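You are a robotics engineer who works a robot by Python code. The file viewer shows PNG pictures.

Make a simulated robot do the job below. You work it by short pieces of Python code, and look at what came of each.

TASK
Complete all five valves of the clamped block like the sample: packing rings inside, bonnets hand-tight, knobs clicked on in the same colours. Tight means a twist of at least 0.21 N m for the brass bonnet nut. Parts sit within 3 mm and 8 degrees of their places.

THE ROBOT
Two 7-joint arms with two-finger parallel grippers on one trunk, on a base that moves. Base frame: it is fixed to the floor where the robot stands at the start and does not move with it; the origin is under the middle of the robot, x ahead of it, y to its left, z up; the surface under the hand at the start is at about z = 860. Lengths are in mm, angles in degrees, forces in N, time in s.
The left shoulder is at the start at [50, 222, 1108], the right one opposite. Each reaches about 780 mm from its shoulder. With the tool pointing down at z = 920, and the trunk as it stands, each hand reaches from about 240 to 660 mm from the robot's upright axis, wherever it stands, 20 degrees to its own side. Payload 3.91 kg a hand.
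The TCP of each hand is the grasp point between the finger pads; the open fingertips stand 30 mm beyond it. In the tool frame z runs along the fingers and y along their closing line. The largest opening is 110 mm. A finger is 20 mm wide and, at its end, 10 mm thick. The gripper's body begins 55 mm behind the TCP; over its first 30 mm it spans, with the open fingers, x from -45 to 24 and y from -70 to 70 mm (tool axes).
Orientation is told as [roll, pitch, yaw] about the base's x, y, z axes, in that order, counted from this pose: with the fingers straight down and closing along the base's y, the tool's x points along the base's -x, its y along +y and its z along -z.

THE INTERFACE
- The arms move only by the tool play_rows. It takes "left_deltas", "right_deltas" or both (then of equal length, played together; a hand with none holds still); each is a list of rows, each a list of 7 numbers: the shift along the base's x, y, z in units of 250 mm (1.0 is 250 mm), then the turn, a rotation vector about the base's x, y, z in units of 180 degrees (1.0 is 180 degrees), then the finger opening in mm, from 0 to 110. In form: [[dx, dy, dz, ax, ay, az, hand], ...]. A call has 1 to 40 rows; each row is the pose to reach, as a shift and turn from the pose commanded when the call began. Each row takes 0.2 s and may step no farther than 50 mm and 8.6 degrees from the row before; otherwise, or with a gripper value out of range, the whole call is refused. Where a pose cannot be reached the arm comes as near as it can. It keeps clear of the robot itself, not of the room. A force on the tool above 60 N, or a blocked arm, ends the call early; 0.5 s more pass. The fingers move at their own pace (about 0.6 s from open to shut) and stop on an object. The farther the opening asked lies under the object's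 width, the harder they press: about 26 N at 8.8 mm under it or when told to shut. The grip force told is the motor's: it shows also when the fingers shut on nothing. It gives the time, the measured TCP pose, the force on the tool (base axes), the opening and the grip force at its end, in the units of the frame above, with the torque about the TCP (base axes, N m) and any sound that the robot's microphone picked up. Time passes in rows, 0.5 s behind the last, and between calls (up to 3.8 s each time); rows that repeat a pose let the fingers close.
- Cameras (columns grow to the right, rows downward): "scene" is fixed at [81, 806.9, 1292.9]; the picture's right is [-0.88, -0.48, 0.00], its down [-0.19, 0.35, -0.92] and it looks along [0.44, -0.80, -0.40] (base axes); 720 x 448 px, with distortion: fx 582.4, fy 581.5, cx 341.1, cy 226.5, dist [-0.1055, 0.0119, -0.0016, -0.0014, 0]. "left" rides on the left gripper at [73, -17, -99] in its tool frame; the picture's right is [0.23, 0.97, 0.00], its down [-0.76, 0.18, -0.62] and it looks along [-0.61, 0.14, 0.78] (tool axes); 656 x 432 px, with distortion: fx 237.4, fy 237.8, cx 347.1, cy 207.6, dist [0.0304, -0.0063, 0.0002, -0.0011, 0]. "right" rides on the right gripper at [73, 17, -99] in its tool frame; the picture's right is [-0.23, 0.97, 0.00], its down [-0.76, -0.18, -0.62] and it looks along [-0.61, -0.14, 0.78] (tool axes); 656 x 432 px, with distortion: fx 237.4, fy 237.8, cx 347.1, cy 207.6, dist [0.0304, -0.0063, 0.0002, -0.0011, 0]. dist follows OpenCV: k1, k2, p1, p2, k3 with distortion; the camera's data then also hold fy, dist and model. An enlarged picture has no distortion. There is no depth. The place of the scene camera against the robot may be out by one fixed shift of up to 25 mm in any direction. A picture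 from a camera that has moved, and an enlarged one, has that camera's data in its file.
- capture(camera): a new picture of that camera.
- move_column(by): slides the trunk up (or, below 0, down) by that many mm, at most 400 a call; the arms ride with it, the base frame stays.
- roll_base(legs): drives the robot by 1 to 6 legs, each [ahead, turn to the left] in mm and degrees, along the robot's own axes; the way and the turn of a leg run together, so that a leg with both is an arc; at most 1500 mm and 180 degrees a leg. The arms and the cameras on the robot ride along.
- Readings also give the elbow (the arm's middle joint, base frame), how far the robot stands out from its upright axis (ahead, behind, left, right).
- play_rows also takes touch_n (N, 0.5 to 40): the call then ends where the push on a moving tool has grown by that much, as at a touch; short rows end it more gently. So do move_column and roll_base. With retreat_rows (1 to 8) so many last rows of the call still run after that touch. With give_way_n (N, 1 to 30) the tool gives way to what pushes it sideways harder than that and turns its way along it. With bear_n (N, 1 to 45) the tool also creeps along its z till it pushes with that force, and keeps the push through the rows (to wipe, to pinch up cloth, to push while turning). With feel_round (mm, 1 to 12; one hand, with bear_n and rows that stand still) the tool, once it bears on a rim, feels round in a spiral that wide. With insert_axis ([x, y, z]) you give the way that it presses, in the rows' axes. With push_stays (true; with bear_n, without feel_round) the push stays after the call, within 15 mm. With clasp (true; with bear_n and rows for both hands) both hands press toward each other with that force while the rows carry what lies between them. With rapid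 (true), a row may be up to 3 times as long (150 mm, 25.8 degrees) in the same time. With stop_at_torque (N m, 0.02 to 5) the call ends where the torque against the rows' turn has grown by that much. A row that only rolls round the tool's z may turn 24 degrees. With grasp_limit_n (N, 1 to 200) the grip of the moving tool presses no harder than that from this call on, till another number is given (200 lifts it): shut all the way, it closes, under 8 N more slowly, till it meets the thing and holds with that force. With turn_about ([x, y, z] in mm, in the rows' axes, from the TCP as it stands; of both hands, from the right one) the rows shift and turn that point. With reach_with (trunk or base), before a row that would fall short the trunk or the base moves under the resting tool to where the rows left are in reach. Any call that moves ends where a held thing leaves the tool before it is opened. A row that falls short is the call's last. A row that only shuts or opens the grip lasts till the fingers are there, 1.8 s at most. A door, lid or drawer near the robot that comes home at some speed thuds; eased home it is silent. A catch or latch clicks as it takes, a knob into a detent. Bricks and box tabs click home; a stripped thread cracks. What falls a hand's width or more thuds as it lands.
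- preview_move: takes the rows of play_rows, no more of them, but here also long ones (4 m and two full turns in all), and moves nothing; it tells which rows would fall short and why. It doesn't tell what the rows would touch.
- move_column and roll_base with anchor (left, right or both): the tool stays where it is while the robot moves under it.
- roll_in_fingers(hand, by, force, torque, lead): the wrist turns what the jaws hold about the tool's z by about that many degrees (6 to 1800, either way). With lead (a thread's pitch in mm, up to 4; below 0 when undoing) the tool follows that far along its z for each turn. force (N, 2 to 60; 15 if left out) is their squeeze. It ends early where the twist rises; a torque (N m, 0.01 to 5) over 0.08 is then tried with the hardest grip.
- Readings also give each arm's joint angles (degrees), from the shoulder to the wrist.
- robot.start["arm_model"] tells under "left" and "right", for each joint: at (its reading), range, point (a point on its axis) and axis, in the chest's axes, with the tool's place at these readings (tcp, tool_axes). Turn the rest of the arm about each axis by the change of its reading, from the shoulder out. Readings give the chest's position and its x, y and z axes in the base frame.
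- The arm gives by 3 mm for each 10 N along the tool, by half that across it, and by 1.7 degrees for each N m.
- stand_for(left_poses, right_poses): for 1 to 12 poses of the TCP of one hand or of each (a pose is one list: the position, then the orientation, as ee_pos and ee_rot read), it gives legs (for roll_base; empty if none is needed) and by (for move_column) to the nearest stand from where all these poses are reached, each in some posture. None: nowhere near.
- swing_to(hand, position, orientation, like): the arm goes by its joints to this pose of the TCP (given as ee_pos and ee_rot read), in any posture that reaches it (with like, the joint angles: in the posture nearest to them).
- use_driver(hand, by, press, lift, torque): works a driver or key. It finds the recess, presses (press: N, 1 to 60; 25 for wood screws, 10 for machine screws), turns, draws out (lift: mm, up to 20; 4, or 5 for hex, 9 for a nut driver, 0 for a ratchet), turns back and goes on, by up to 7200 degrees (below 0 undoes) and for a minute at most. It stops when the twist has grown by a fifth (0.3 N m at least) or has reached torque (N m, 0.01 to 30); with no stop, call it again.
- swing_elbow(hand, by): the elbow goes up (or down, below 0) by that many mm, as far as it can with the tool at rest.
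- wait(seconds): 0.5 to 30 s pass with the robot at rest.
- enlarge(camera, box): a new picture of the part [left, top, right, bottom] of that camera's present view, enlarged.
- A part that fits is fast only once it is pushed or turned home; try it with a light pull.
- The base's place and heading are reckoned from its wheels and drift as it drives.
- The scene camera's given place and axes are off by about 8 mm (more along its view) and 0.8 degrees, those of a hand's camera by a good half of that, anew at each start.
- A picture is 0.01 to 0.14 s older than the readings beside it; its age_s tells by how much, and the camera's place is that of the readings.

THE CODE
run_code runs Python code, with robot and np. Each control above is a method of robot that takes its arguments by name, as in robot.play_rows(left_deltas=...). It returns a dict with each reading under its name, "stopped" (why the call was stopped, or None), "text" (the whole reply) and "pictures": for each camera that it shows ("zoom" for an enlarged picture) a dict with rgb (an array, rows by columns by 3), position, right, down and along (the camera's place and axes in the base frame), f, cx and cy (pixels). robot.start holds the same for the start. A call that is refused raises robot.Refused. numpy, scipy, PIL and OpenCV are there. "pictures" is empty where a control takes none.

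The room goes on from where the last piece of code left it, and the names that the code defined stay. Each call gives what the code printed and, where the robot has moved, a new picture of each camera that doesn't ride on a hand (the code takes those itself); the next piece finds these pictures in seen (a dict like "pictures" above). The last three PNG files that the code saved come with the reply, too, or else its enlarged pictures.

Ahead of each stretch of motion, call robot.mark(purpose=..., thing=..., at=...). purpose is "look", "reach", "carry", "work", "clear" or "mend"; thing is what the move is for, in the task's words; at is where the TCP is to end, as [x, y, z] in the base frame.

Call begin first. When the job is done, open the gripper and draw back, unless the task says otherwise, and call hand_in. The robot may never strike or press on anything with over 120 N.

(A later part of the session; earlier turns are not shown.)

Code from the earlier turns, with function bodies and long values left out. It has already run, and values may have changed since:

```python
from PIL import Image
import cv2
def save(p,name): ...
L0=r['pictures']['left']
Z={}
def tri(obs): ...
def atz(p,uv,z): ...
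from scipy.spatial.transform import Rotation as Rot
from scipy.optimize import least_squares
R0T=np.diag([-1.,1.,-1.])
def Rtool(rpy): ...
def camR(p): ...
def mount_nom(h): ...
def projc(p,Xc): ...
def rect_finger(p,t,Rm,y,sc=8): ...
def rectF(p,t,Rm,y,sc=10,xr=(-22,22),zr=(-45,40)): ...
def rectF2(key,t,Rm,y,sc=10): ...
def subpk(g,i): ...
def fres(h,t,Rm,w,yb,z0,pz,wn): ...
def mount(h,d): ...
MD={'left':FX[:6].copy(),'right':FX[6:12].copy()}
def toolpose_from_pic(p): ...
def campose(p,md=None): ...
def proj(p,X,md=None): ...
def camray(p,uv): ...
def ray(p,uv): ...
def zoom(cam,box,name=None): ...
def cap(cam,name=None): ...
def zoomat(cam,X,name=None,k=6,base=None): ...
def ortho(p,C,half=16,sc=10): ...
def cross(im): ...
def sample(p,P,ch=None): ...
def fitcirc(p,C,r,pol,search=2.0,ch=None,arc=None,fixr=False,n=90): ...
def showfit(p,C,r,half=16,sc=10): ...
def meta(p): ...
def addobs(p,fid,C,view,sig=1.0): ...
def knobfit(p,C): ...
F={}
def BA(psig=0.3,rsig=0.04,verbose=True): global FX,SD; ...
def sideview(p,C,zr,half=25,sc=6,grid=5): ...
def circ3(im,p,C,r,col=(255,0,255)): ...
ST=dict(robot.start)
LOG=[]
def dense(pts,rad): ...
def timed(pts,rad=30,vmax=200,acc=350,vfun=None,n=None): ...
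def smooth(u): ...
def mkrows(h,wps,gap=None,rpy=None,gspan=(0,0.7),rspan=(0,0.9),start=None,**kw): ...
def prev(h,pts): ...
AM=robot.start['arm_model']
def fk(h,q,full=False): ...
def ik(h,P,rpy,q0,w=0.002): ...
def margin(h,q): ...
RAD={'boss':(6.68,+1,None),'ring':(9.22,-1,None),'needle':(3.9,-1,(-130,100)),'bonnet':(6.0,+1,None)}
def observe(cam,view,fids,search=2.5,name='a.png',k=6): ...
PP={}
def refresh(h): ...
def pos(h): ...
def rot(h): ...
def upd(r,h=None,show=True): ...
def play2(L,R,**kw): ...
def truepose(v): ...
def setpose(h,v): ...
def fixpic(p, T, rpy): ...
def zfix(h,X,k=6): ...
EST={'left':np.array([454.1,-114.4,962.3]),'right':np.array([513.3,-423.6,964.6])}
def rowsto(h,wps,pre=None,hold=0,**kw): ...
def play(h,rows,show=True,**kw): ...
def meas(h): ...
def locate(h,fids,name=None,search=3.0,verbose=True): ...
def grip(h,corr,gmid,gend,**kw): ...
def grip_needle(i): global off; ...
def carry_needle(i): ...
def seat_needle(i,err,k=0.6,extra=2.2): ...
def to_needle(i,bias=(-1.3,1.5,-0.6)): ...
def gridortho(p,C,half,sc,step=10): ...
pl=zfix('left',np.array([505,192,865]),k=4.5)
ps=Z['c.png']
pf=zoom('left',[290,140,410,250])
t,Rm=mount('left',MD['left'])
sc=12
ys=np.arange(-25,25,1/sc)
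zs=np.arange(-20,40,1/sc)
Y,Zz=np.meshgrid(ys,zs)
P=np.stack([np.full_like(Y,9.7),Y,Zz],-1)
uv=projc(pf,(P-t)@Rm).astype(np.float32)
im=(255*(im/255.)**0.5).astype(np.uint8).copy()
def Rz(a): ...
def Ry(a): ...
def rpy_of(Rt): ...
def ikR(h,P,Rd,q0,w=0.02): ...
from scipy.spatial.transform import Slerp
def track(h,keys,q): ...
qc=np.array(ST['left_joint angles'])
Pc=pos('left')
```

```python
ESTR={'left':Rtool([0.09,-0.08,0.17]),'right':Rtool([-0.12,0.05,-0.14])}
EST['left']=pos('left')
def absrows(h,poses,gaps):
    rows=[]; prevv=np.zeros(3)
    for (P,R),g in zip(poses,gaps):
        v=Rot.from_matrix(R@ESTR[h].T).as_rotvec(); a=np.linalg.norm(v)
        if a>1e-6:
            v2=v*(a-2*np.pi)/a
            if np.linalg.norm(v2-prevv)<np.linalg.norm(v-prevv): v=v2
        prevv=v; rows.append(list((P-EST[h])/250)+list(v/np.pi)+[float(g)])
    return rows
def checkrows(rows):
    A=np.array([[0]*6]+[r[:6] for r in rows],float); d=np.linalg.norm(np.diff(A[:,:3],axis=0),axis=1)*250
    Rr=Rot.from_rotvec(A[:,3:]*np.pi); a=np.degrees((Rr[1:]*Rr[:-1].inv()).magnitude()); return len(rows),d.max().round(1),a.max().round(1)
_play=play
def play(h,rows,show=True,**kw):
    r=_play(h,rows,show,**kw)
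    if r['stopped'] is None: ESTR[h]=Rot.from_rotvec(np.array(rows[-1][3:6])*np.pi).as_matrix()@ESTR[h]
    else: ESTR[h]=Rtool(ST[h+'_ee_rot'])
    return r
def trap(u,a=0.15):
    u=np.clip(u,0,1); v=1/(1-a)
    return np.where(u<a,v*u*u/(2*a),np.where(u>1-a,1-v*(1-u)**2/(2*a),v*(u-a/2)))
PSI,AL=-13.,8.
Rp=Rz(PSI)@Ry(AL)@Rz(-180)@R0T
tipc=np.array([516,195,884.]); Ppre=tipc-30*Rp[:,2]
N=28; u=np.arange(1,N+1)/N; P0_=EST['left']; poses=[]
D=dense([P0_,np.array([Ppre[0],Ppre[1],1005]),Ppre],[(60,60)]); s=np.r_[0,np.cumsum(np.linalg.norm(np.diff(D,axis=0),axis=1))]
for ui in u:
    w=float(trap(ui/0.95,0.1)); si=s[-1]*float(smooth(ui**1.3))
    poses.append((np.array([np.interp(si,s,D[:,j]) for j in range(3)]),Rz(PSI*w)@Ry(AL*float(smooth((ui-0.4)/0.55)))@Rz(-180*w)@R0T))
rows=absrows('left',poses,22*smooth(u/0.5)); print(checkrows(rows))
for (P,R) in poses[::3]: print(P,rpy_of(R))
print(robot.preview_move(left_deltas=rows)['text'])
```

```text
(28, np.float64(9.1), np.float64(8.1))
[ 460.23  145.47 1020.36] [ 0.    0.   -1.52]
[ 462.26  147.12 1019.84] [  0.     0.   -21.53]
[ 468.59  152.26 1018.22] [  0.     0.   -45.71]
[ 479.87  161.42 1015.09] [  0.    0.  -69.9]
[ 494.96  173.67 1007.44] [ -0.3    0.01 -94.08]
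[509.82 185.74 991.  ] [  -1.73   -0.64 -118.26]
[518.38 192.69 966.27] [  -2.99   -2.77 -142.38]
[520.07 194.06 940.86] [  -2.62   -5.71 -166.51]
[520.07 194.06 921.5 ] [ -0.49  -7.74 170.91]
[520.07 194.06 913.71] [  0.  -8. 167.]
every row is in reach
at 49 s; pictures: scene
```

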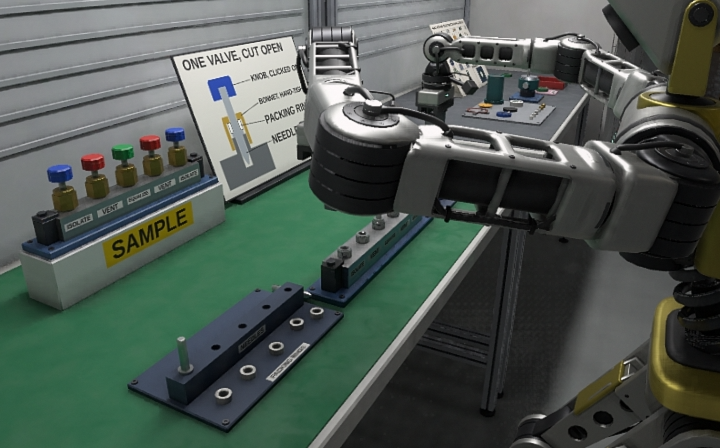

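```python
robot.mark(purpose='mend',thing='needle',at=Ppre.tolist())
play('left',rows)
T=locate('left',[('ring',j) for j in range(3)]+[('boss',4),('boss',3),('needle',4)],name='c.png')
save(PP['left'][2],'a.png')
pl=zfix('left',np.array([505,195,866]),k=4)
im=gridortho(pl,np.array([510,195,866.]),45,9)
Image.fromarray(im).save('b.png')
print(ST['left_joint angles'])
```

```text
left t 55.0 pos [521.5, 194.5, 914.6] rot [0.3, -8.1, 167.1] F [0.0, -0.2, 0.1] T [-0.03, -0.02, -0.04] gap 21.9 gf 0.0 stop None
   >> left joints allow a turn about the tool's z of: [20.0, -320.0]
   pic pose left [521.98 194.36 913.83] [  0.31  -8.01 167.07]
   skip ('ring', 0) 9.15 0.155
   skip ('ring', 1) 9.25 0.094
   skip ('boss', 4) 6.78 0.164
   located left [520.13 195.83 913.31] [  0.34  -8.03 167.03] n 2 maxres 0.2 | minus aim [ 0.06  1.77 -0.4 ] | minus meas [-1.57  1.   -0.71]
[86.9, 31.3, -85.3, 71.6, 90.5, -99.1, -152.4]
at 55 s; pictures: scene, c.png, a.png, b.png
```

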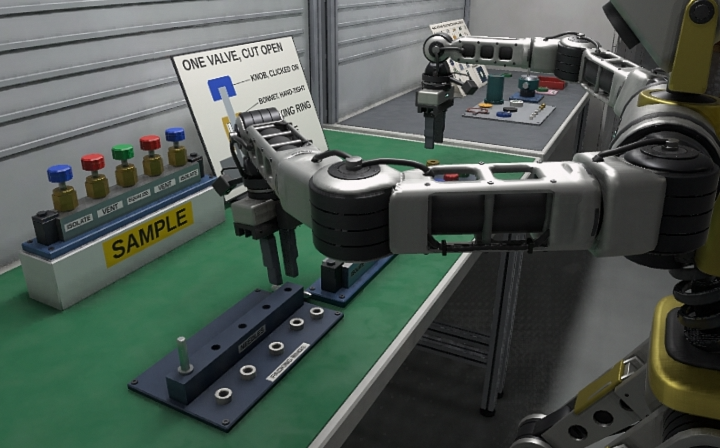

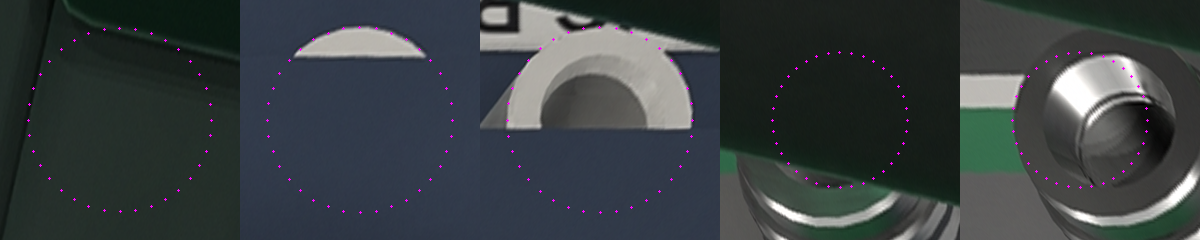

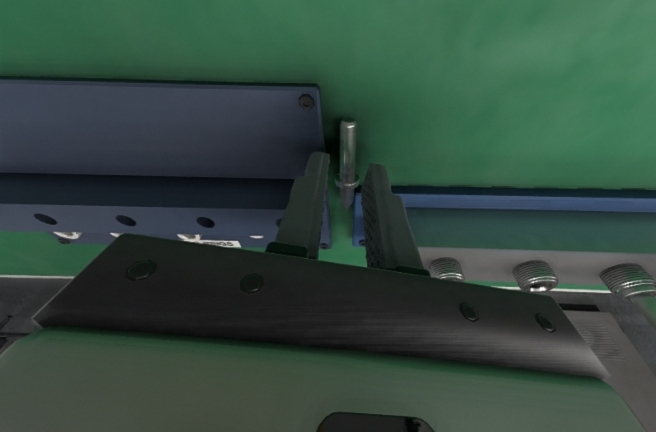

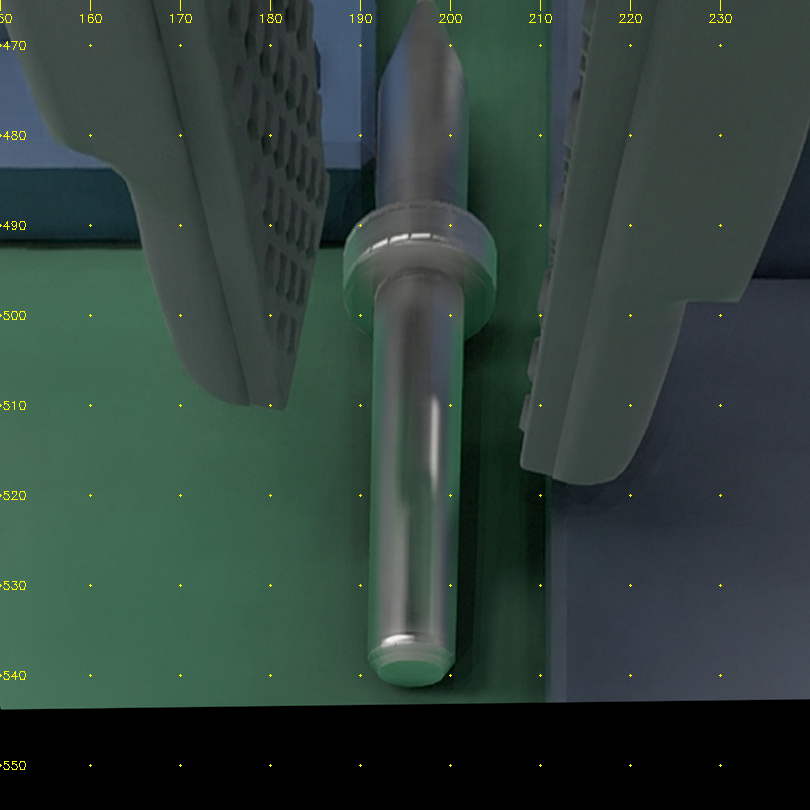

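```python
for j in range(5): F['hole',j]=np.r_[F['needle',j][:2],896.5]
RAD['hole']=(5.5,+1,None)
T=locate('left',[('hole',j) for j in range(4)]+[('ring',2)],name='c.png')
pl=zfix('left',np.array([505,195,866]),k=4)
im=gridortho(pl,np.array([510,195,866.]),45,9); Image.fromarray(im).save('b.png')
ps=zoomat('scene',np.array([515,195,880])); im=np.array(ps['rgb']); im=(255*(im/255.)**0.6).astype(np.uint8)
Rt=Rtool(PP['left'][1])
for sx in (-9.7,9.7):
    for y in (-21,-11,11,21):
        u,v=proj(ps,T+Rt@np.array([sx,y,30])); cv2.circle(im,(int(u),int(v)),2,(255,0,255),-1)
Image.fromarray(im).save('a.png')
```

```text
located left [521.65 194.58 914.24] [  0.3   -8.06 167.06] n 5 maxres 0.8 | minus aim [1.58 0.52 0.53] | minus meas [-0.04 -0.25  0.22]
at 55 s; pictures: c.png, b.png, a.png
```

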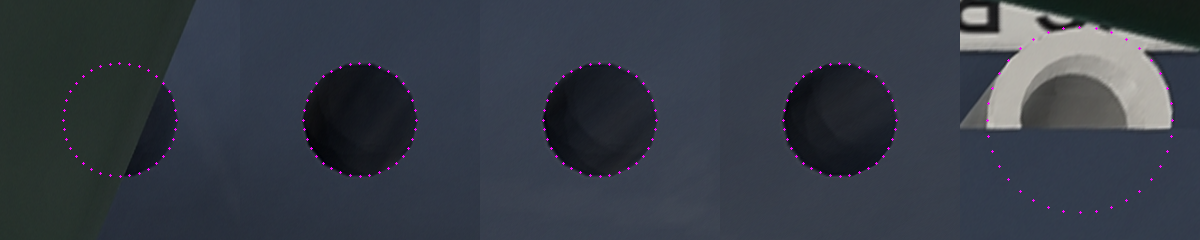

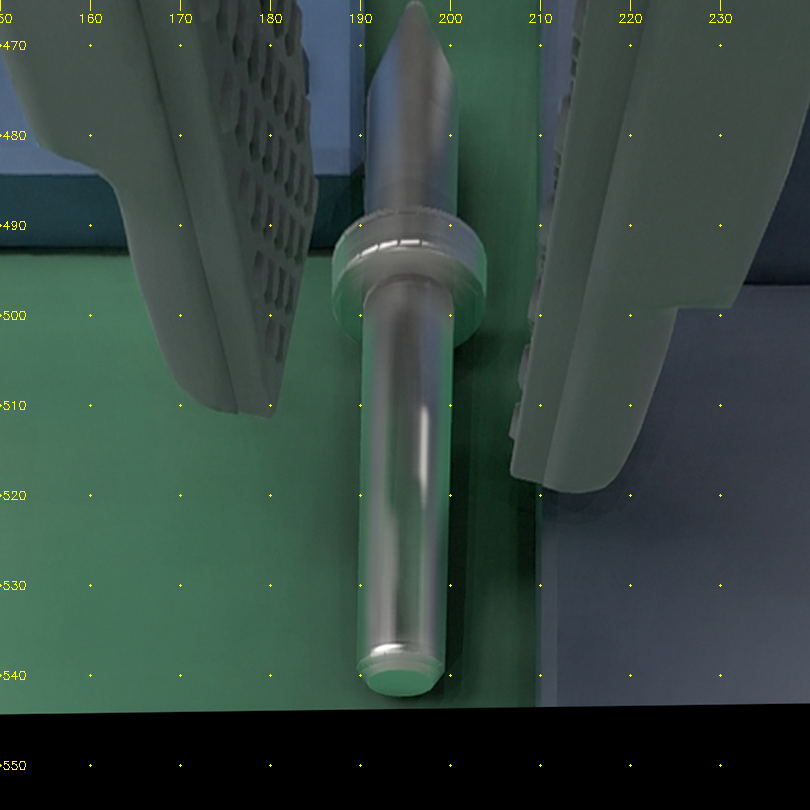

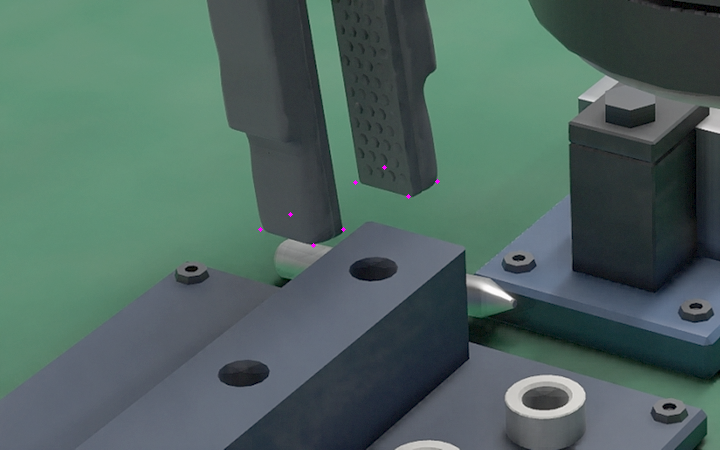

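```python
T=pos('left'); Rt=Rtool(PP['left'][1]); tip0=T+30*Rt[:,2]; print(tip0)
keys=[tip0,np.array([516.5,194.8,870.5]),np.array([516.3,189.3,868.0]),np.array([516.3,189.3,861.7])]
Pth=timed(keys,rad=[(5,2.5),(1.5,1.5)],vmax=18,acc=40)
gaps=[float(np.interp(-P[2],[-880,-871,-868.3],[22,19,14])) for P in Pth]
rows=[list((P-tip0)/250)+[0,0,0,g] for P,g in zip(Pth,gaps)]
print(np.c_[Pth,gaps])
robot.mark(purpose='mend',thing='needle',at=(T+keys[-1]-tip0).tolist())
play('left',rows,touch_n=5)
T=locate('left',[('hole',j) for j in range(1,4)]); Rt=Rtool(PP['left'][1]); print('tip',T+30*Rt[:,2])
pl=zfix('left',np.array([510,193,866]),k=4); save(pl,'a.png')
im=gridortho(pl,np.array([510,195,866.]),45,9); Image.fromarray(im).save('b.png')
```

```text
[517.52 195.37 884.54]
[[517.47 195.34 883.83  22.  ]
 [517.32 195.26 881.8   22.  ]
 [517.09 195.13 878.61  21.54]
 [516.85 194.99 875.28  20.43]
 [516.61 194.48 872.04  19.35]
 [516.45 193.15 869.86  16.89]
 [516.36 190.99 868.77  14.87]
 [516.3  189.39 867.18  14.  ]
 [516.3  189.3  864.45  14.  ]
 [516.3  189.3  862.4   14.  ]
 [516.3  189.3  861.7   14.  ]]
left t 57.6 pos [519.5, 188.7, 890.3] rot [0.1, -7.8, 167.2] F [0.3, -0.4, -0.3] T [0.02, 0.0, -0.02] gap 14.0 gf 0.0 stop None
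   >> left joints allow a turn about the tool's z of: [20.0, -320.0]
   pic pose left [521.48 188.12 890.25] [  0.11  -7.93 167.11]
   skip ('hole', 1) 5.46 0.195
   located left [519.68 188.63 890.6 ] [  0.09  -7.87 167.18] n 1 maxres 0.1 | minus aim [ 0.83  0.65 -0.27] | minus meas [-0.76 -0.18  0.53]
tip [515.66 189.5  860.88]
at 58 s; pictures: scene, a.png, b.png
```

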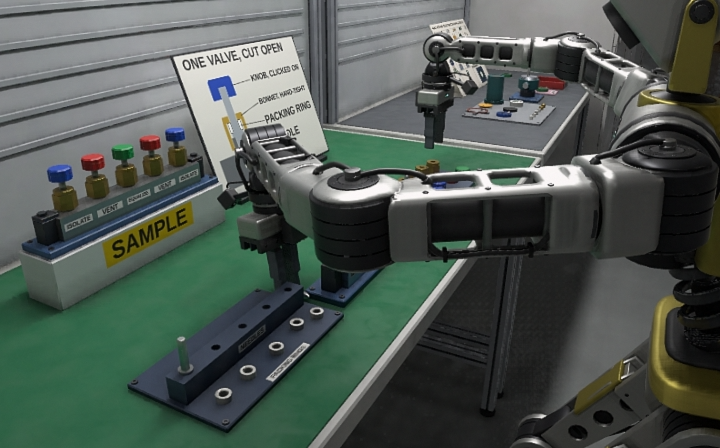

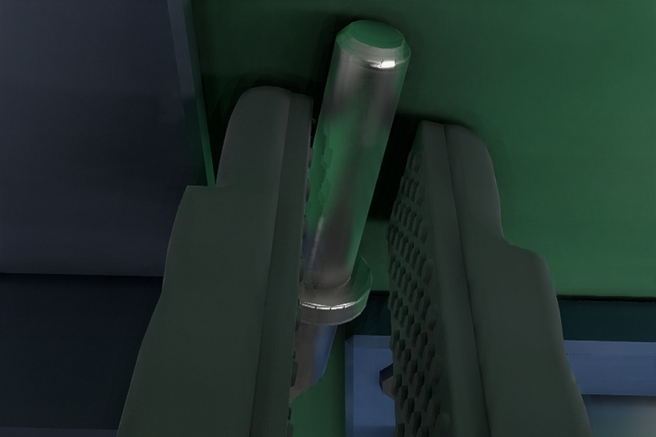

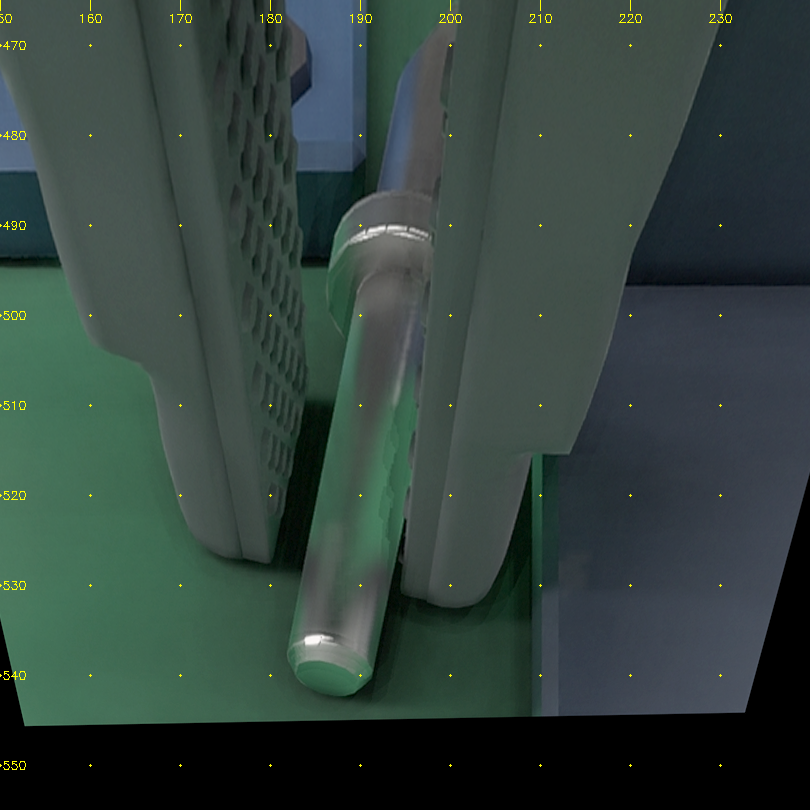

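```python
robot.mark(purpose='mend',thing='needle',at=pos('left').tolist())
play('left',[[0,0.8/250,0.3/250,0,0,0,11.],[0,0.8/250,0.3/250,0,0,0,0.]])
pl=zfix('left',np.array([510,193,866]),k=4); save(pl,'a.png')
Gt=np.array([0,0,24.7]); Rs=ESTR['left'].copy(); G0=EST['left']+Rs@Gt; print(G0,rpy_of(Rs))
def upright_rows(az,Gend,N=30):
    Rf=Rz(az)@Ry(-95)@Rz(-PSI)@Rs
    D=dense([G0,G0+[0,0,125],np.array([Gend[0],Gend[1],1000]),Gend],[(85,50),(45,20)]); s=np.r_[0,np.cumsum(np.linalg.norm(np.diff(D,axis=0),axis=1))]
    sl=Slerp([0,1],Rot.from_matrix([Rs,Rf])); poses=[]
    for ui in np.arange(1,N+1)/N:
        si=s[-1]*float(trap(ui,0.3)); G=np.array([np.interp(si,s,D[:,j]) for j in range(3)]); R=sl(float(trap((ui-0.3)/0.58,0.2))).as_matrix()
        poses.append((G-R@Gt,R))
    return poses,absrows('left',poses,[0]*N)
for az in (-15,-25):
    poses,rows=upright_rows(az,np.array([453.2,65.5,979])); print(az,checkrows(rows),robot.preview_move(left_deltas=rows)['text'])
    Pl,Rl=poses[-1]; r2=absrows('left',poses+[(Pl-[0,0,40],Rl)],[0]*31); print('   down:',robot.preview_move(left_deltas=r2)['text'])
for P,R in poses[::2]: print(P+R@Gt,R[:,2])
```

```text
left t 58.4 pos [519.1, 188.8, 892.5] rot [0.1, -7.8, 167.2] F [-0.3, 0.0, 0.4] T [-0.02, -0.04, -0.01] gap 8.6 gf 26.2 stop None
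   >> left joints allow a turn about the tool's z of: [20.0, -320.0]
   pic pose left [519.8  189.45 891.03] [  0.15  -7.84 167.09]
[515.5  189.56 866.71] [ -0.  -8. 167.]
-15 (30, np.float64(12.7), np.float64(6.8)) every row is in reach
   down: every row is in reach
-25 (30, np.float64(12.3), np.float64(6.9)) every row is in reach
   down: every row is in reach
[515.5  189.56 867.38] [-0.14  0.03 -0.99]
[515.5  189.56 872.7 ] [-0.14  0.03 -0.99]
[515.5  189.56 883.33] [-0.14  0.03 -0.99]
[515.5  189.56 899.29] [-0.14  0.03 -0.99]
[515.34 189.24 920.56] [-0.14  0.03 -0.99]
[514.08 186.74 944.31] [-0.07  0.01 -1.  ]
[510.86 180.33 967.08] [ 0.12 -0.06 -0.99]
[504.35 167.36 985.83] [ 0.33 -0.14 -0.93]
[494.47 147.69 994.43] [ 0.53 -0.21 -0.82]
[483.75 126.34 995.94] [ 0.69 -0.29 -0.66]
[473.03 104.99 997.36] [ 0.81 -0.35 -0.47]
[463.5   86.01 997.  ] [ 0.88 -0.4  -0.25]
[456.65  72.38 992.67] [ 0.9  -0.42 -0.09]
[453.55  66.2  984.9 ] [ 0.91 -0.42 -0.05]
[453.2   65.5  979.66] [ 0.91 -0.42 -0.05]
at 58 s; pictures: scene, a.png
```

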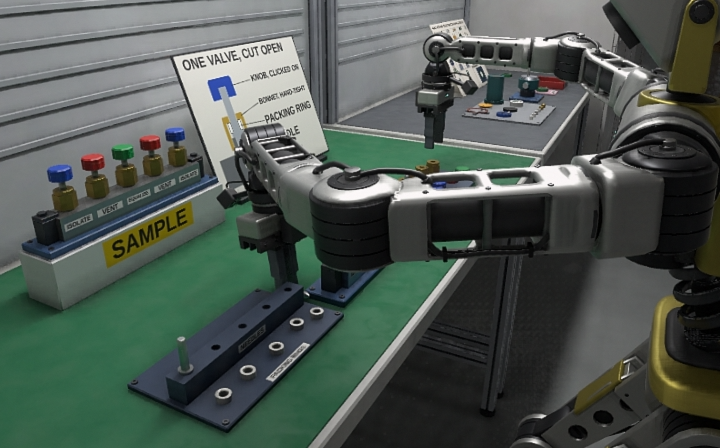

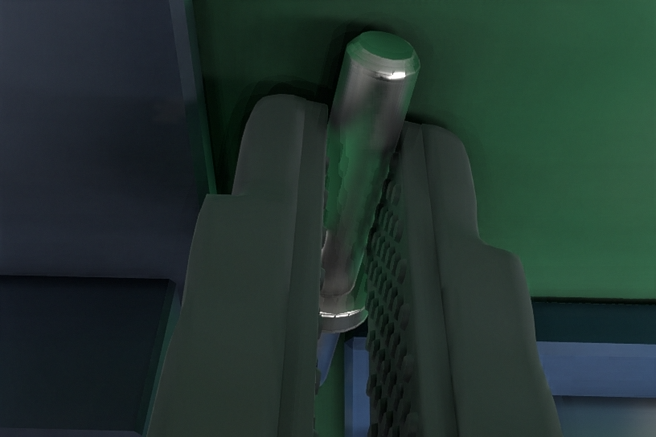

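```python
poses,rows=upright_rows(-20,np.array([453.2,65.5,979]))
robot.mark(purpose='mend',thing='needle',at=poses[-1][0].tolist())
play('left',rows)
print(ST['left_joint angles'],ST['left_elbow'])
save(PP['left'][2],'a.png')
ps=zoomat('scene',F['boss',3]+[0,0,40],'b.png',k=4)
p=zoom('left',[290,100,420,260],'c.png')
```

```text
left t 64.7 pos [430.7, 74.0, 979.6] rot [0.3, 86.9, 160.4] F [0.1, -0.6, -1.5] T [0.04, -0.01, 0.0] gap 8.7 gf 26.5 stop None
   >> left joints allow a turn about the tool's z of: [130.0, -260.0]
   pic pose left [430.92  74.65 979.36] [ -1.08  86.91 158.93]
[61.3, 47.1, -91.0, 138.0, -26.3, -71.2, -90.8] [239.3, 428.3, 1001.9]
at 65 s; pictures: scene, a.png, b.png, c.png
```

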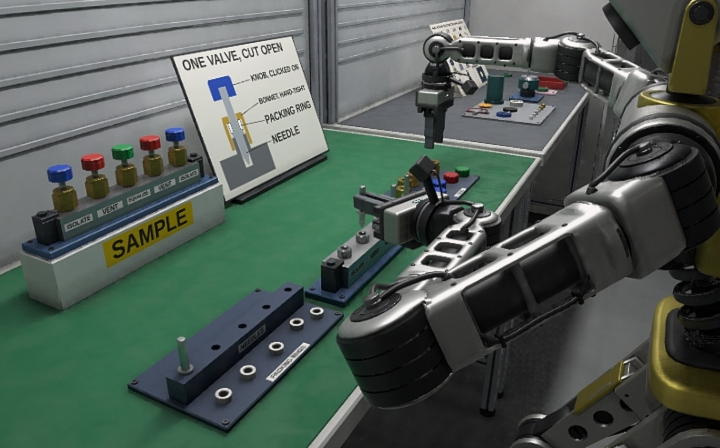

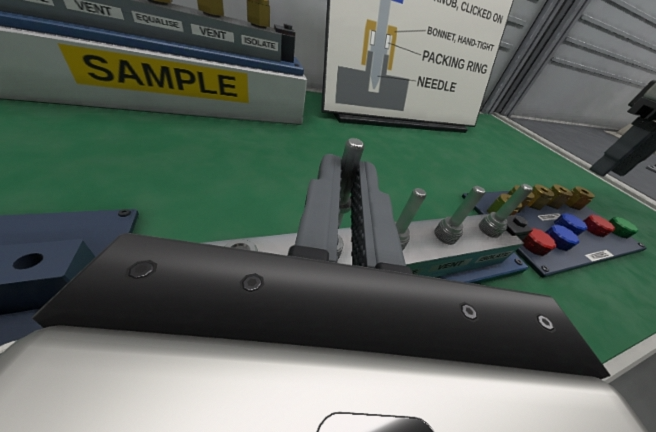

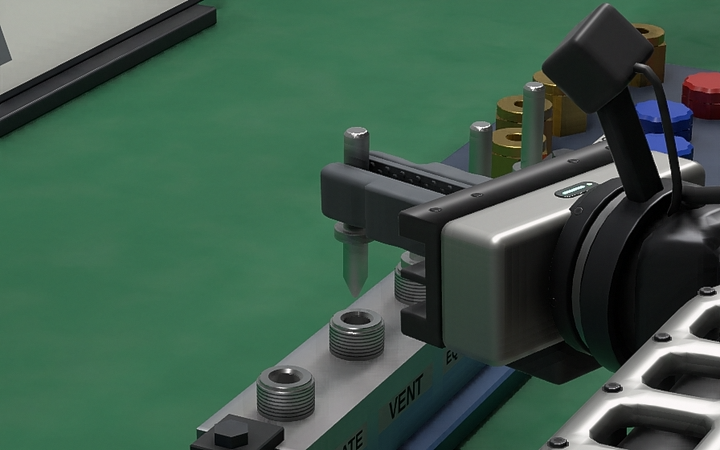

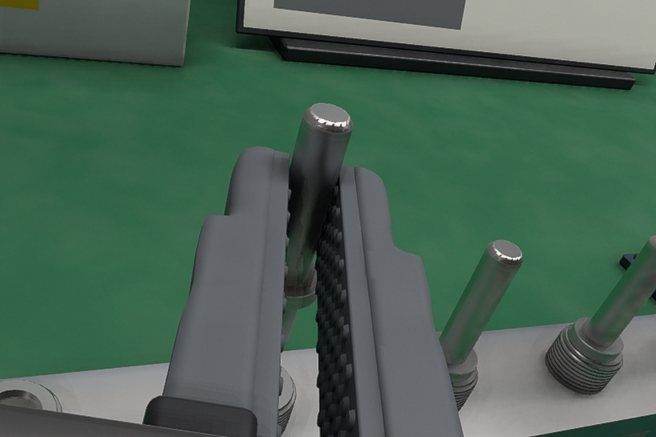

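```python
for j in range(5): F['stem',j]=np.r_[F['boss',j][:2],964.3]
RAD['stem']=(3.7,-1,(-130,100))
T=locate('left',[('stem',j) for j in range(3)]+[('knob',0),('knob',3),('knob',4),('hole',0)],name='c.png')
Rt=Rtool(PP['left'][1]); print('G',T+Rt@Gt,'tool y',Rt[:,1],'boss in tool',Rt.T@(F['boss',3]-T))
pl=zfix('left',F['boss',3]+[0,0,55],k=3); ps=zoomat('scene',F['boss',3]+[0,0,40])
Image.fromarray(np.hstack([sideview(ps,F['boss',3],(905,1010),half=20,sc=9),sideview(pl,F['boss',3],(905,1010),half=20,sc=9)])).save('b.png')
```

```text
skip ('knob', 0) 14.32 0
   skip ('knob', 4) 14.79 0
   skip ('hole', 0) 5.7 0.03
   located left [428.73  75.01 979.19] [  1.2   86.95 161.24] n 4 maxres 2.0 | minus aim [-1.29  1.07 -1.1 ] | minus meas [-2.02  0.29 -0.08]
G [451.92  66.59 977.88] tool y [-0.34 -0.94  0.  ] boss in tool [-57.19   0.54  29.23]
at 65 s; pictures: c.png, b.png
```

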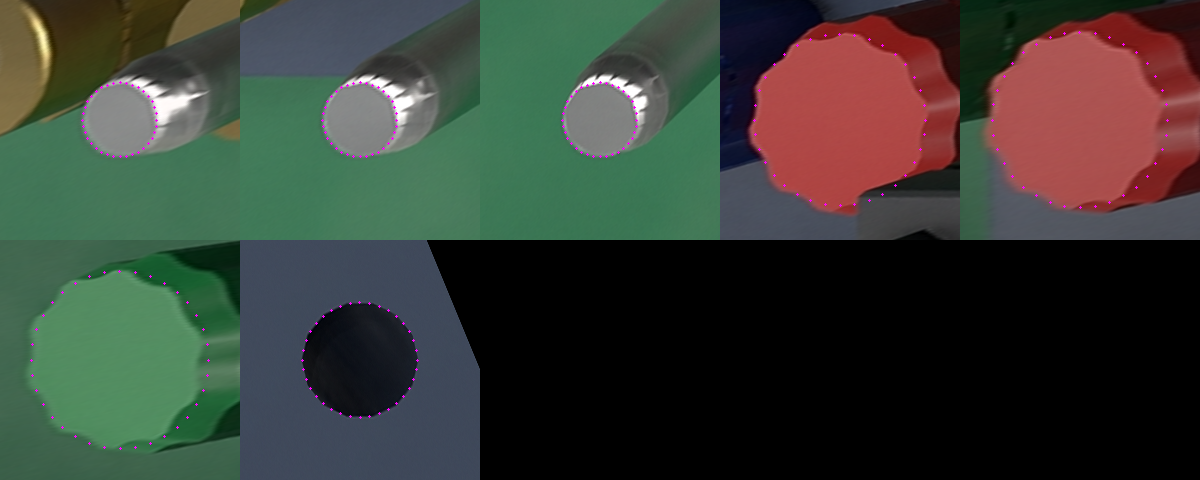

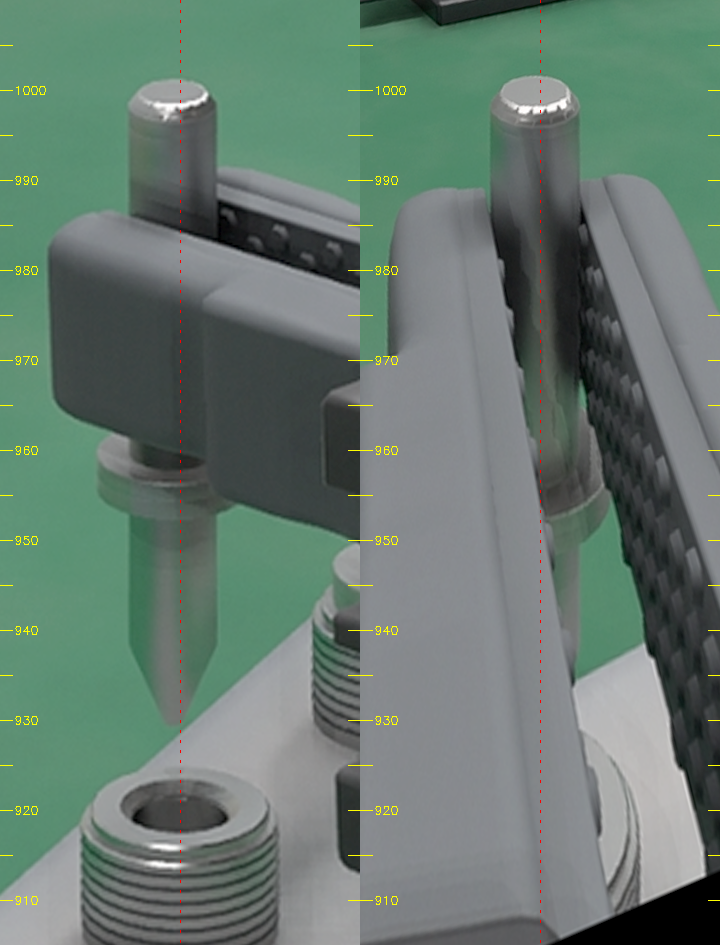

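```python
P=EST['left']; tgt=P+[-0.7,-0.2,-36.3]
robot.mark(purpose='mend',thing='needle',at=tgt.tolist())
play('left',rowsto('left',[(tgt[0],tgt[1],P[2]-7),tgt],rad=4,vmax=25,acc=60,vfun=lambda X,s,L:10 if L-s<4 else 99),touch_n=6)
ps=zoomat('scene',F['boss',3]+[0,0,20],'a.png',k=4)
Image.fromarray(sideview(ps,F['boss',3],(900,975),half=25,sc=8)).save('b.png')
print(ST['left_joint angles'],ST['left_elbow'])
```

```text
left t 67.3 pos [430.2, 74.8, 945.1] rot [0.2, 87.0, 160.4] F [-0.5, -0.3, 0.5] T [-0.04, -0.01, 0.01] gap 8.7 gf 26.1 stop None
   >> left joints allow a turn about the tool's z of: [120.0, -290.0]
   pic pose left [430.32  74.57 944.79] [ -0.41  86.99 159.74]
[56.6, 46.7, -93.4, 134.1, -33.9, -69.2, -87.5] [231.0, 424.6, 984.9]
at 67 s; pictures: scene, a.png, b.png
```

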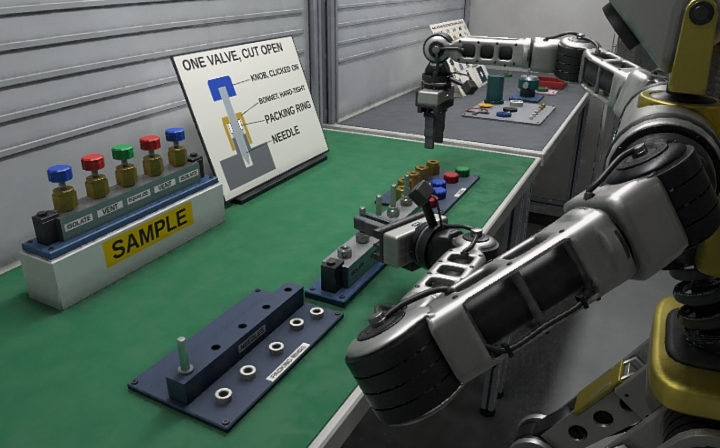

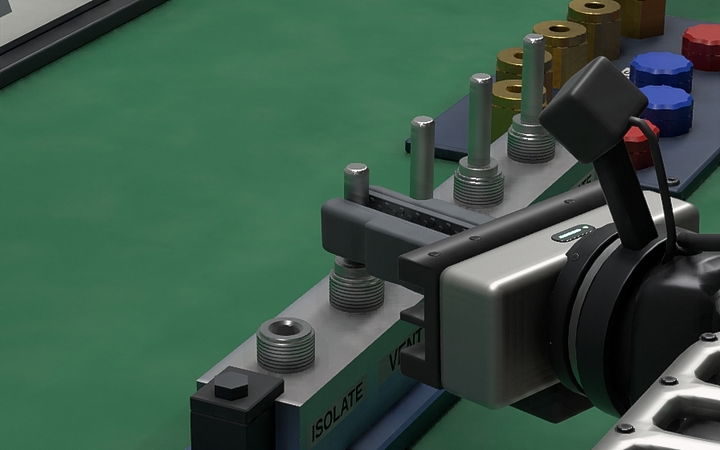

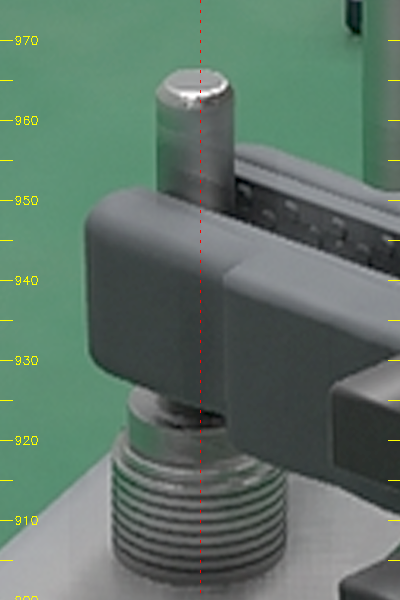

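```python
Rs=ESTR['left'].copy(); G0=EST['left']+Rs@Gt
Rnom=Rz(-20)@Ry(-87)@Rz(-180)@R0T; Rerr=Rot.from_matrix(Rs@Rnom.T).as_rotvec()
Gend=np.r_[F['needle',4][:2],940-24.7]+[-0.7,0.5,0]
D=dense([G0,G0+[0,0,85],np.array([Gend[0],Gend[1],1010]),Gend],[(45,50),(70,55)]); s=np.r_[0,np.cumsum(np.linalg.norm(np.diff(D,axis=0),axis=1))]
N=39; poses=[(EST['left'].copy(),Rs)]
for ui in np.arange(1,N+1)/N:
    si=s[-1]*float(trap(ui,0.2)); G=np.array([np.interp(si,s,D[:,j]) for j in range(3)])
    a=float(trap((ui-0.13)/0.55,0.2)); b=float(trap((ui-0.15)/0.73,0.08))
    R=Rot.from_rotvec(Rerr*(1-a)).as_matrix()@Rz(-20*(1-b))@Ry(-87*(1-a))@Rz(-180*(1-b))@R0T
    poses.append((G-R@Gt,R))
rows=absrows('left',poses,[26]*40); print(checkrows(rows),robot.preview_move(left_deltas=rows)['text'])
for P,R in poses[::3]: print(P+R@Gt,R[:,2],R[:,0])
```

```text
(40, np.float64(17.4), np.float64(9.1)) every row is in reach
[452.5  65.3 942.7] [ 0.94 -0.34 -0.05] [ 0.05 -0.02  1.  ]
[452.5   65.3  952.31] [ 0.94 -0.34 -0.05] [ 0.05 -0.02  1.  ]
[452.5   65.3  981.14] [ 0.94 -0.34 -0.06] [ 0.06 -0.02  1.  ]
[ 454.05   84.69 1020.43] [ 0.93 -0.31 -0.21] [0.27 0.16 0.95]
[ 457.96  133.76 1024.5 ] [ 0.85 -0.25 -0.46] [0.52 0.44 0.73]
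[ 461.93  183.53 1022.18] [ 0.72 -0.18 -0.68] [0.57 0.7  0.42]
[ 465.91  233.29 1019.86] [ 0.52 -0.11 -0.85] [0.4  0.91 0.13]
[ 469.88  283.05 1017.54] [ 0.29 -0.05 -0.96] [ 0.06  1.   -0.03]
[ 473.85  332.82 1015.22] [ 0.06 -0.01 -1.  ] [-0.34  0.94 -0.03]
[ 477.82  382.57 1012.72] [ 0.  0. -1.] [-0.68  0.73  0.  ]
[481.49 428.57 995.83] [ 0.  0. -1.] [-0.91  0.41  0.  ]
[482.77 444.57 953.74] [ 0.  0. -1.] [-1.    0.05  0.  ]
[482.77 444.57 924.91] [ 0.  0. -1.] [-1.  0.  0.]
[482.77 444.57 915.3 ] [ 0.  0. -1.] [-1.  0.  0.]
at 67 s; pictures: scene
```

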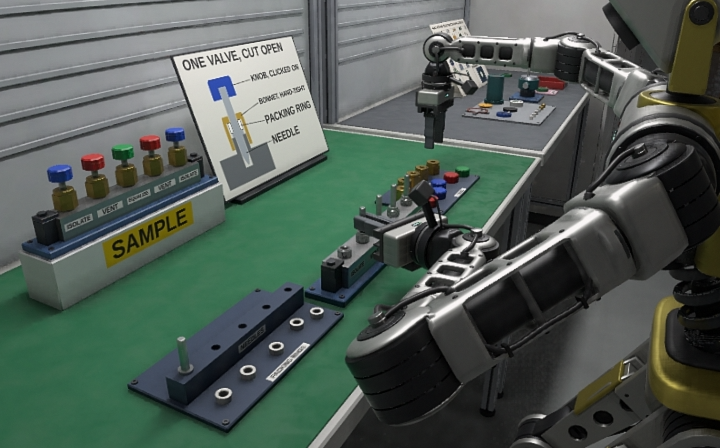

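```python
poses=[(EST['left'].copy(),Rs)]
for ui in np.arange(1,N+1)/N:
    si=s[-1]*float(trap(ui,0.2)); G=np.array([np.interp(si,s,D[:,j]) for j in range(3)])
    a=float(trap((ui-0.13)/0.65,0.15)); b=float(trap((ui-0.15)/0.78,0.08))
    R=Rot.from_rotvec(Rerr*(1-a)).as_matrix()@Rz(-20*(1-b))@Ry(-87*(1-a))@Rz(-180*(1-b))@R0T
    poses.append((G-R@Gt,R))
rows=absrows('left',poses,[26]*40); c=checkrows(rows); pv=robot.preview_move(left_deltas=rows)['text']; print(c,pv)
assert c[2]<8.55 and 'every row' in pv
robot.mark(purpose='reach',thing='needle',at=poses[-1][0].tolist())
play('left',rows)
print(ST['left_joint angles'])
T=locate('left',[('ring',j) for j in range(5)]+[('needle',4),('hole',2)]); print('needle rel',F['needle',4]-T)
save(PP['left'][2],'a.png')
```

```text
(40, np.float64(17.3), np.float64(8.2)) every row is in reach
left t 75.7 pos [482.8, 444.6, 941.6] rot [0.0, 0.0, -0.2] F [-0.3, 0.1, 0.5] T [0.03, -0.01, -0.01] gap 25.7 gf 0.0 stop None
   >> left joints allow a turn about the tool's z of: [180.0, -160.0]
   pic pose left [482.16 443.71 940.13] [-0.02  0.13 -0.28]
[78.5, 62.9, -68.2, 75.4, 82.0, -99.9, 10.6]
   located left [483.22 444.68 940.56] [-0.03  0.06 -0.25] n 5 maxres 1.5 | minus aim [0.46 0.11 0.56] | minus meas [ 0.79  0.13 -0.1 ]
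needle rel [ 0.24 -0.61 -0.07]
at 76 s; pictures: scene, a.png
```

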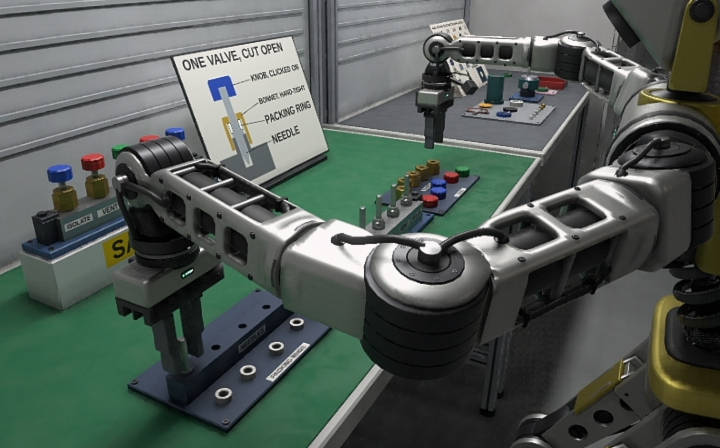

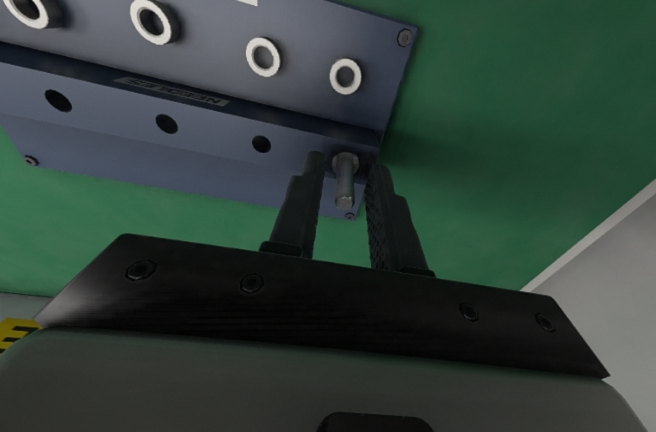

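```python
d=F['needle',4]-pos('left')
robot.mark(purpose='reach',thing='needle',at=[F['needle',4][0],F['needle',4][1],940])
grip('left',[0,d[1]*0.7,0],16,0.0)
T=locate('left',[('ring',j) for j in range(5)]+[('hole',2),('hole',3)]); off=F['needle',4]-T; print('needle rel',off); off[1]=0
assert 8<ST['left_finger_gap']<11
P=EST['left']; i=4; tgt=np.r_[F['boss',i][:2]-off[:2],999]
robot.mark(purpose='carry',thing='needle',at=[tgt[0],tgt[1],964])
r=play('left',rowsto('left',[(P[0],P[1],1010),(tgt[0],tgt[1],1010),tgt],rad=[(34,50),(50,10)],vmax=130,acc=220,vfun=lambda X,s,L:60 if s<35 else 999))
assert r['stopped'] is None
T=locate('left',[('ring',j) for j in range(4)]+[('hole',0),('hole',1),('stem',3)])
err=T[:2]+off[:2]-F['boss',i][:2]; print('needle minus boss',err)
pl=zfix('left',F['boss',i]+[0,0,25],k=4); ps=zoomat('scene',F['boss',i]+[0,0,25])
Image.fromarray(np.hstack([sideview(ps,F['boss',i],(905,975),half=20,sc=10),sideview(pl,F['boss',i],(905,975),half=20,sc=10)])).save('b.png')
```

```text
left t 76.7 pos [483.9, 444.0, 941.4] rot [0.0, 0.0, -0.2] F [0.4, -1.1, 0.4] T [0.01, 0.01, 0.01] gap 9.0 gf 26.1 stop None
   >> left joints allow a turn about the tool's z of: [180.0, -160.0]
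   pic pose left [483.37 444.53 939.72] [-0.    0.06 -0.29]
   located left [483.59 443.84 940.44] [-0.05  0.04 -0.26] n 5 maxres 2.2 | minus aim [ 0.83 -0.3   0.44] | minus meas [ 0.01 -0.82  0.08]
needle rel [-0.13  0.23  0.06]
left t 81.0 pos [455.0, 126.2, 998.6] rot [0.0, 0.0, -0.2] F [0.2, -0.4, -0.4] T [0.03, 0.01, 0.01] gap 9.0 gf 26.1 stop None
   >> left joints allow a turn about the tool's z of: [230.0, -110.0]
   pic pose left [453.86 127.08 996.95] [-0.06  0.11 -0.17]
   located left [453.67 126.22 998.38] [ 0.04  0.09 -0.25] n 7 maxres 1.6 | minus aim [ 0.37  0.74 -0.62] | minus meas [-0.71 -0.82  0.8 ]
needle minus boss [0.37 0.74]
at 81 s; pictures: scene, b.png
```

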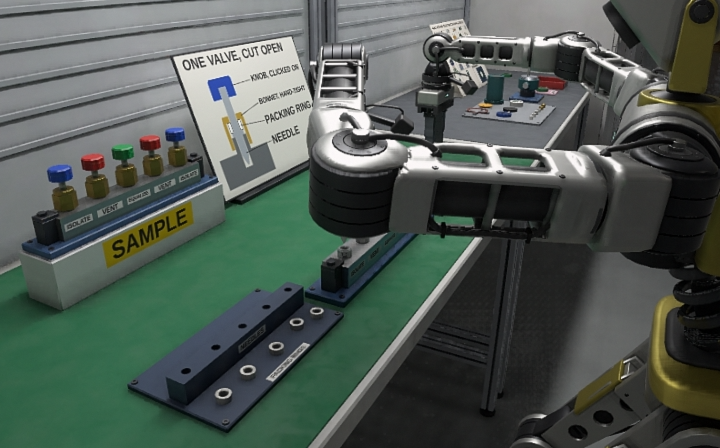

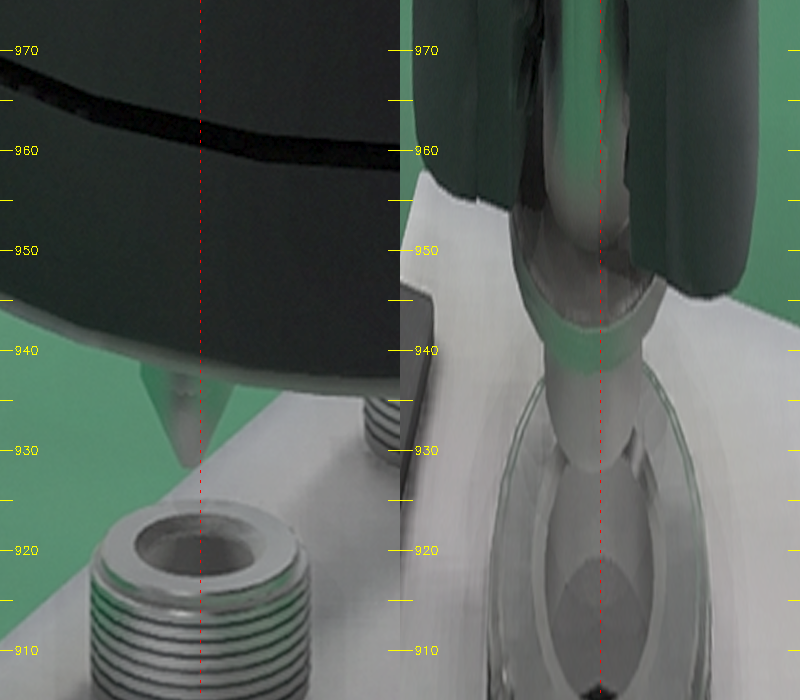

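```python
seat_needle(4,(0.8,0.87),k=0.9,extra=1.6)
save(PP['left'][2],'a.png')
```

```text
left t 83.3 pos [453.0, 124.3, 965.2] rot [0.0, 0.0, -0.2] F [0.6, 0.2, 1.8] T [0.03, 0.02, 0.0] gap 9.0 gf 25.8 stop None
   >> left joints allow a turn about the tool's z of: [230.0, -110.0]
   pic pose left [453.13 125.02 963.69] [ 0.02  0.09 -0.33]
   located left [453.03 125.01 964.17] [ 0.    0.05 -0.25] n 2 maxres 0.3 | minus aim [0.44 0.32 0.27] | minus meas [ 0.02 -0.05 -0.07]
collar above boss -0.7022771350297035
at 83 s; pictures: scene, b.png, a.png
```

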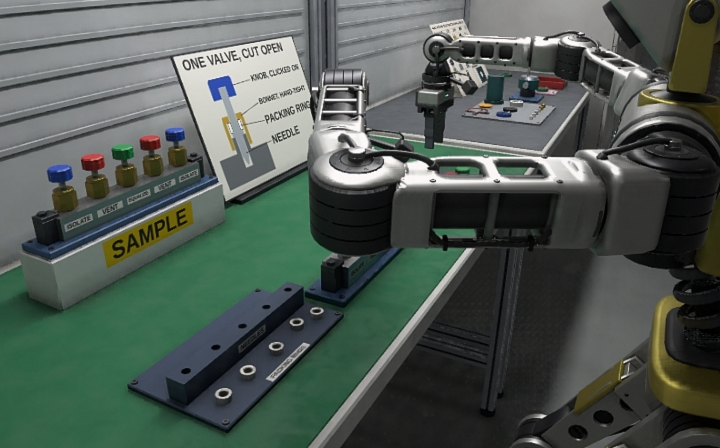

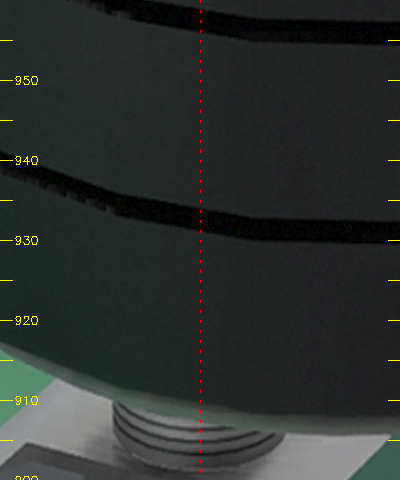

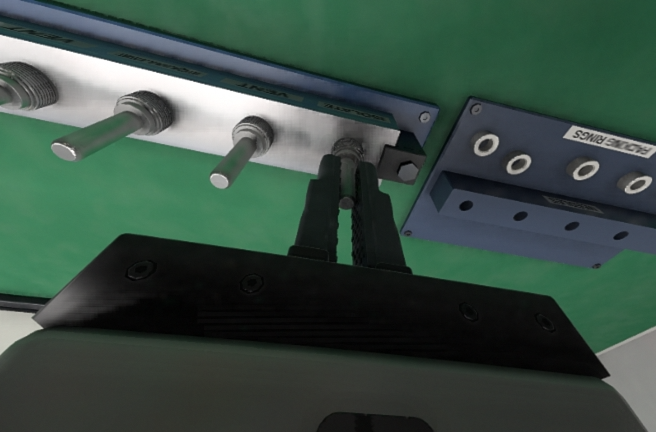

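```python
b=fixpic(PP['left'][2],*PP['left'][:2]); print('screw',atz(b,(476,109),869))
ZR=897.4
def ringfeats(i): return [('ring',j) for j in range(i,5)]+[('hole',j) for j in range(5)]
def to_ring(i,pre=(28,1),bias=(0,0,0),ztop=1022):
    P=EST['left']; g=np.r_[F['ring',i][:2],ZR]+bias
    robot.mark(purpose='reach',thing='packing ring',at=g.tolist())
    play('left',rowsto('left',[(P[0],P[1],ztop),(g[0],g[1],ztop),g],pre=pre,rad=[(24,35),(55,75)],vfun=lambda X,s,L:45 if L-s<14 else 999))
    T=locate('left',ringfeats(i)); print('ring rel',F['ring',i]-T)
to_ring(0,bias=(-0.3,0.3,0))
save(PP['left'][2],'a.png')
p=zoom('left',[290,120,410,200],'b.png')
```

```text
screw [414.97 216.63 869.  ]
left t 86.7 pos [436.3, 236.3, 899.3] rot [0.0, 0.0, -0.2] F [-0.3, 0.4, -0.2] T [0.01, 0.01, 0.0] gap 27.9 gf 0.0 stop None
   >> left joints allow a turn about the tool's z of: [220.0, -120.0]
   pic pose left [437.53 236.33 897.69] [-0.04  0.08 -0.24]
   skip ('hole', 1) 5.55 0.088
   located left [436.84 237.06 897.57] [-0.01  0.13 -0.25] n 9 maxres 1.1 | minus aim [-0.17  0.4   0.17] | minus meas [-0.03  0.35 -0.73]
ring rel [  0.47  -0.7  -22.22]
at 87 s; pictures: scene, a.png, b.png
```

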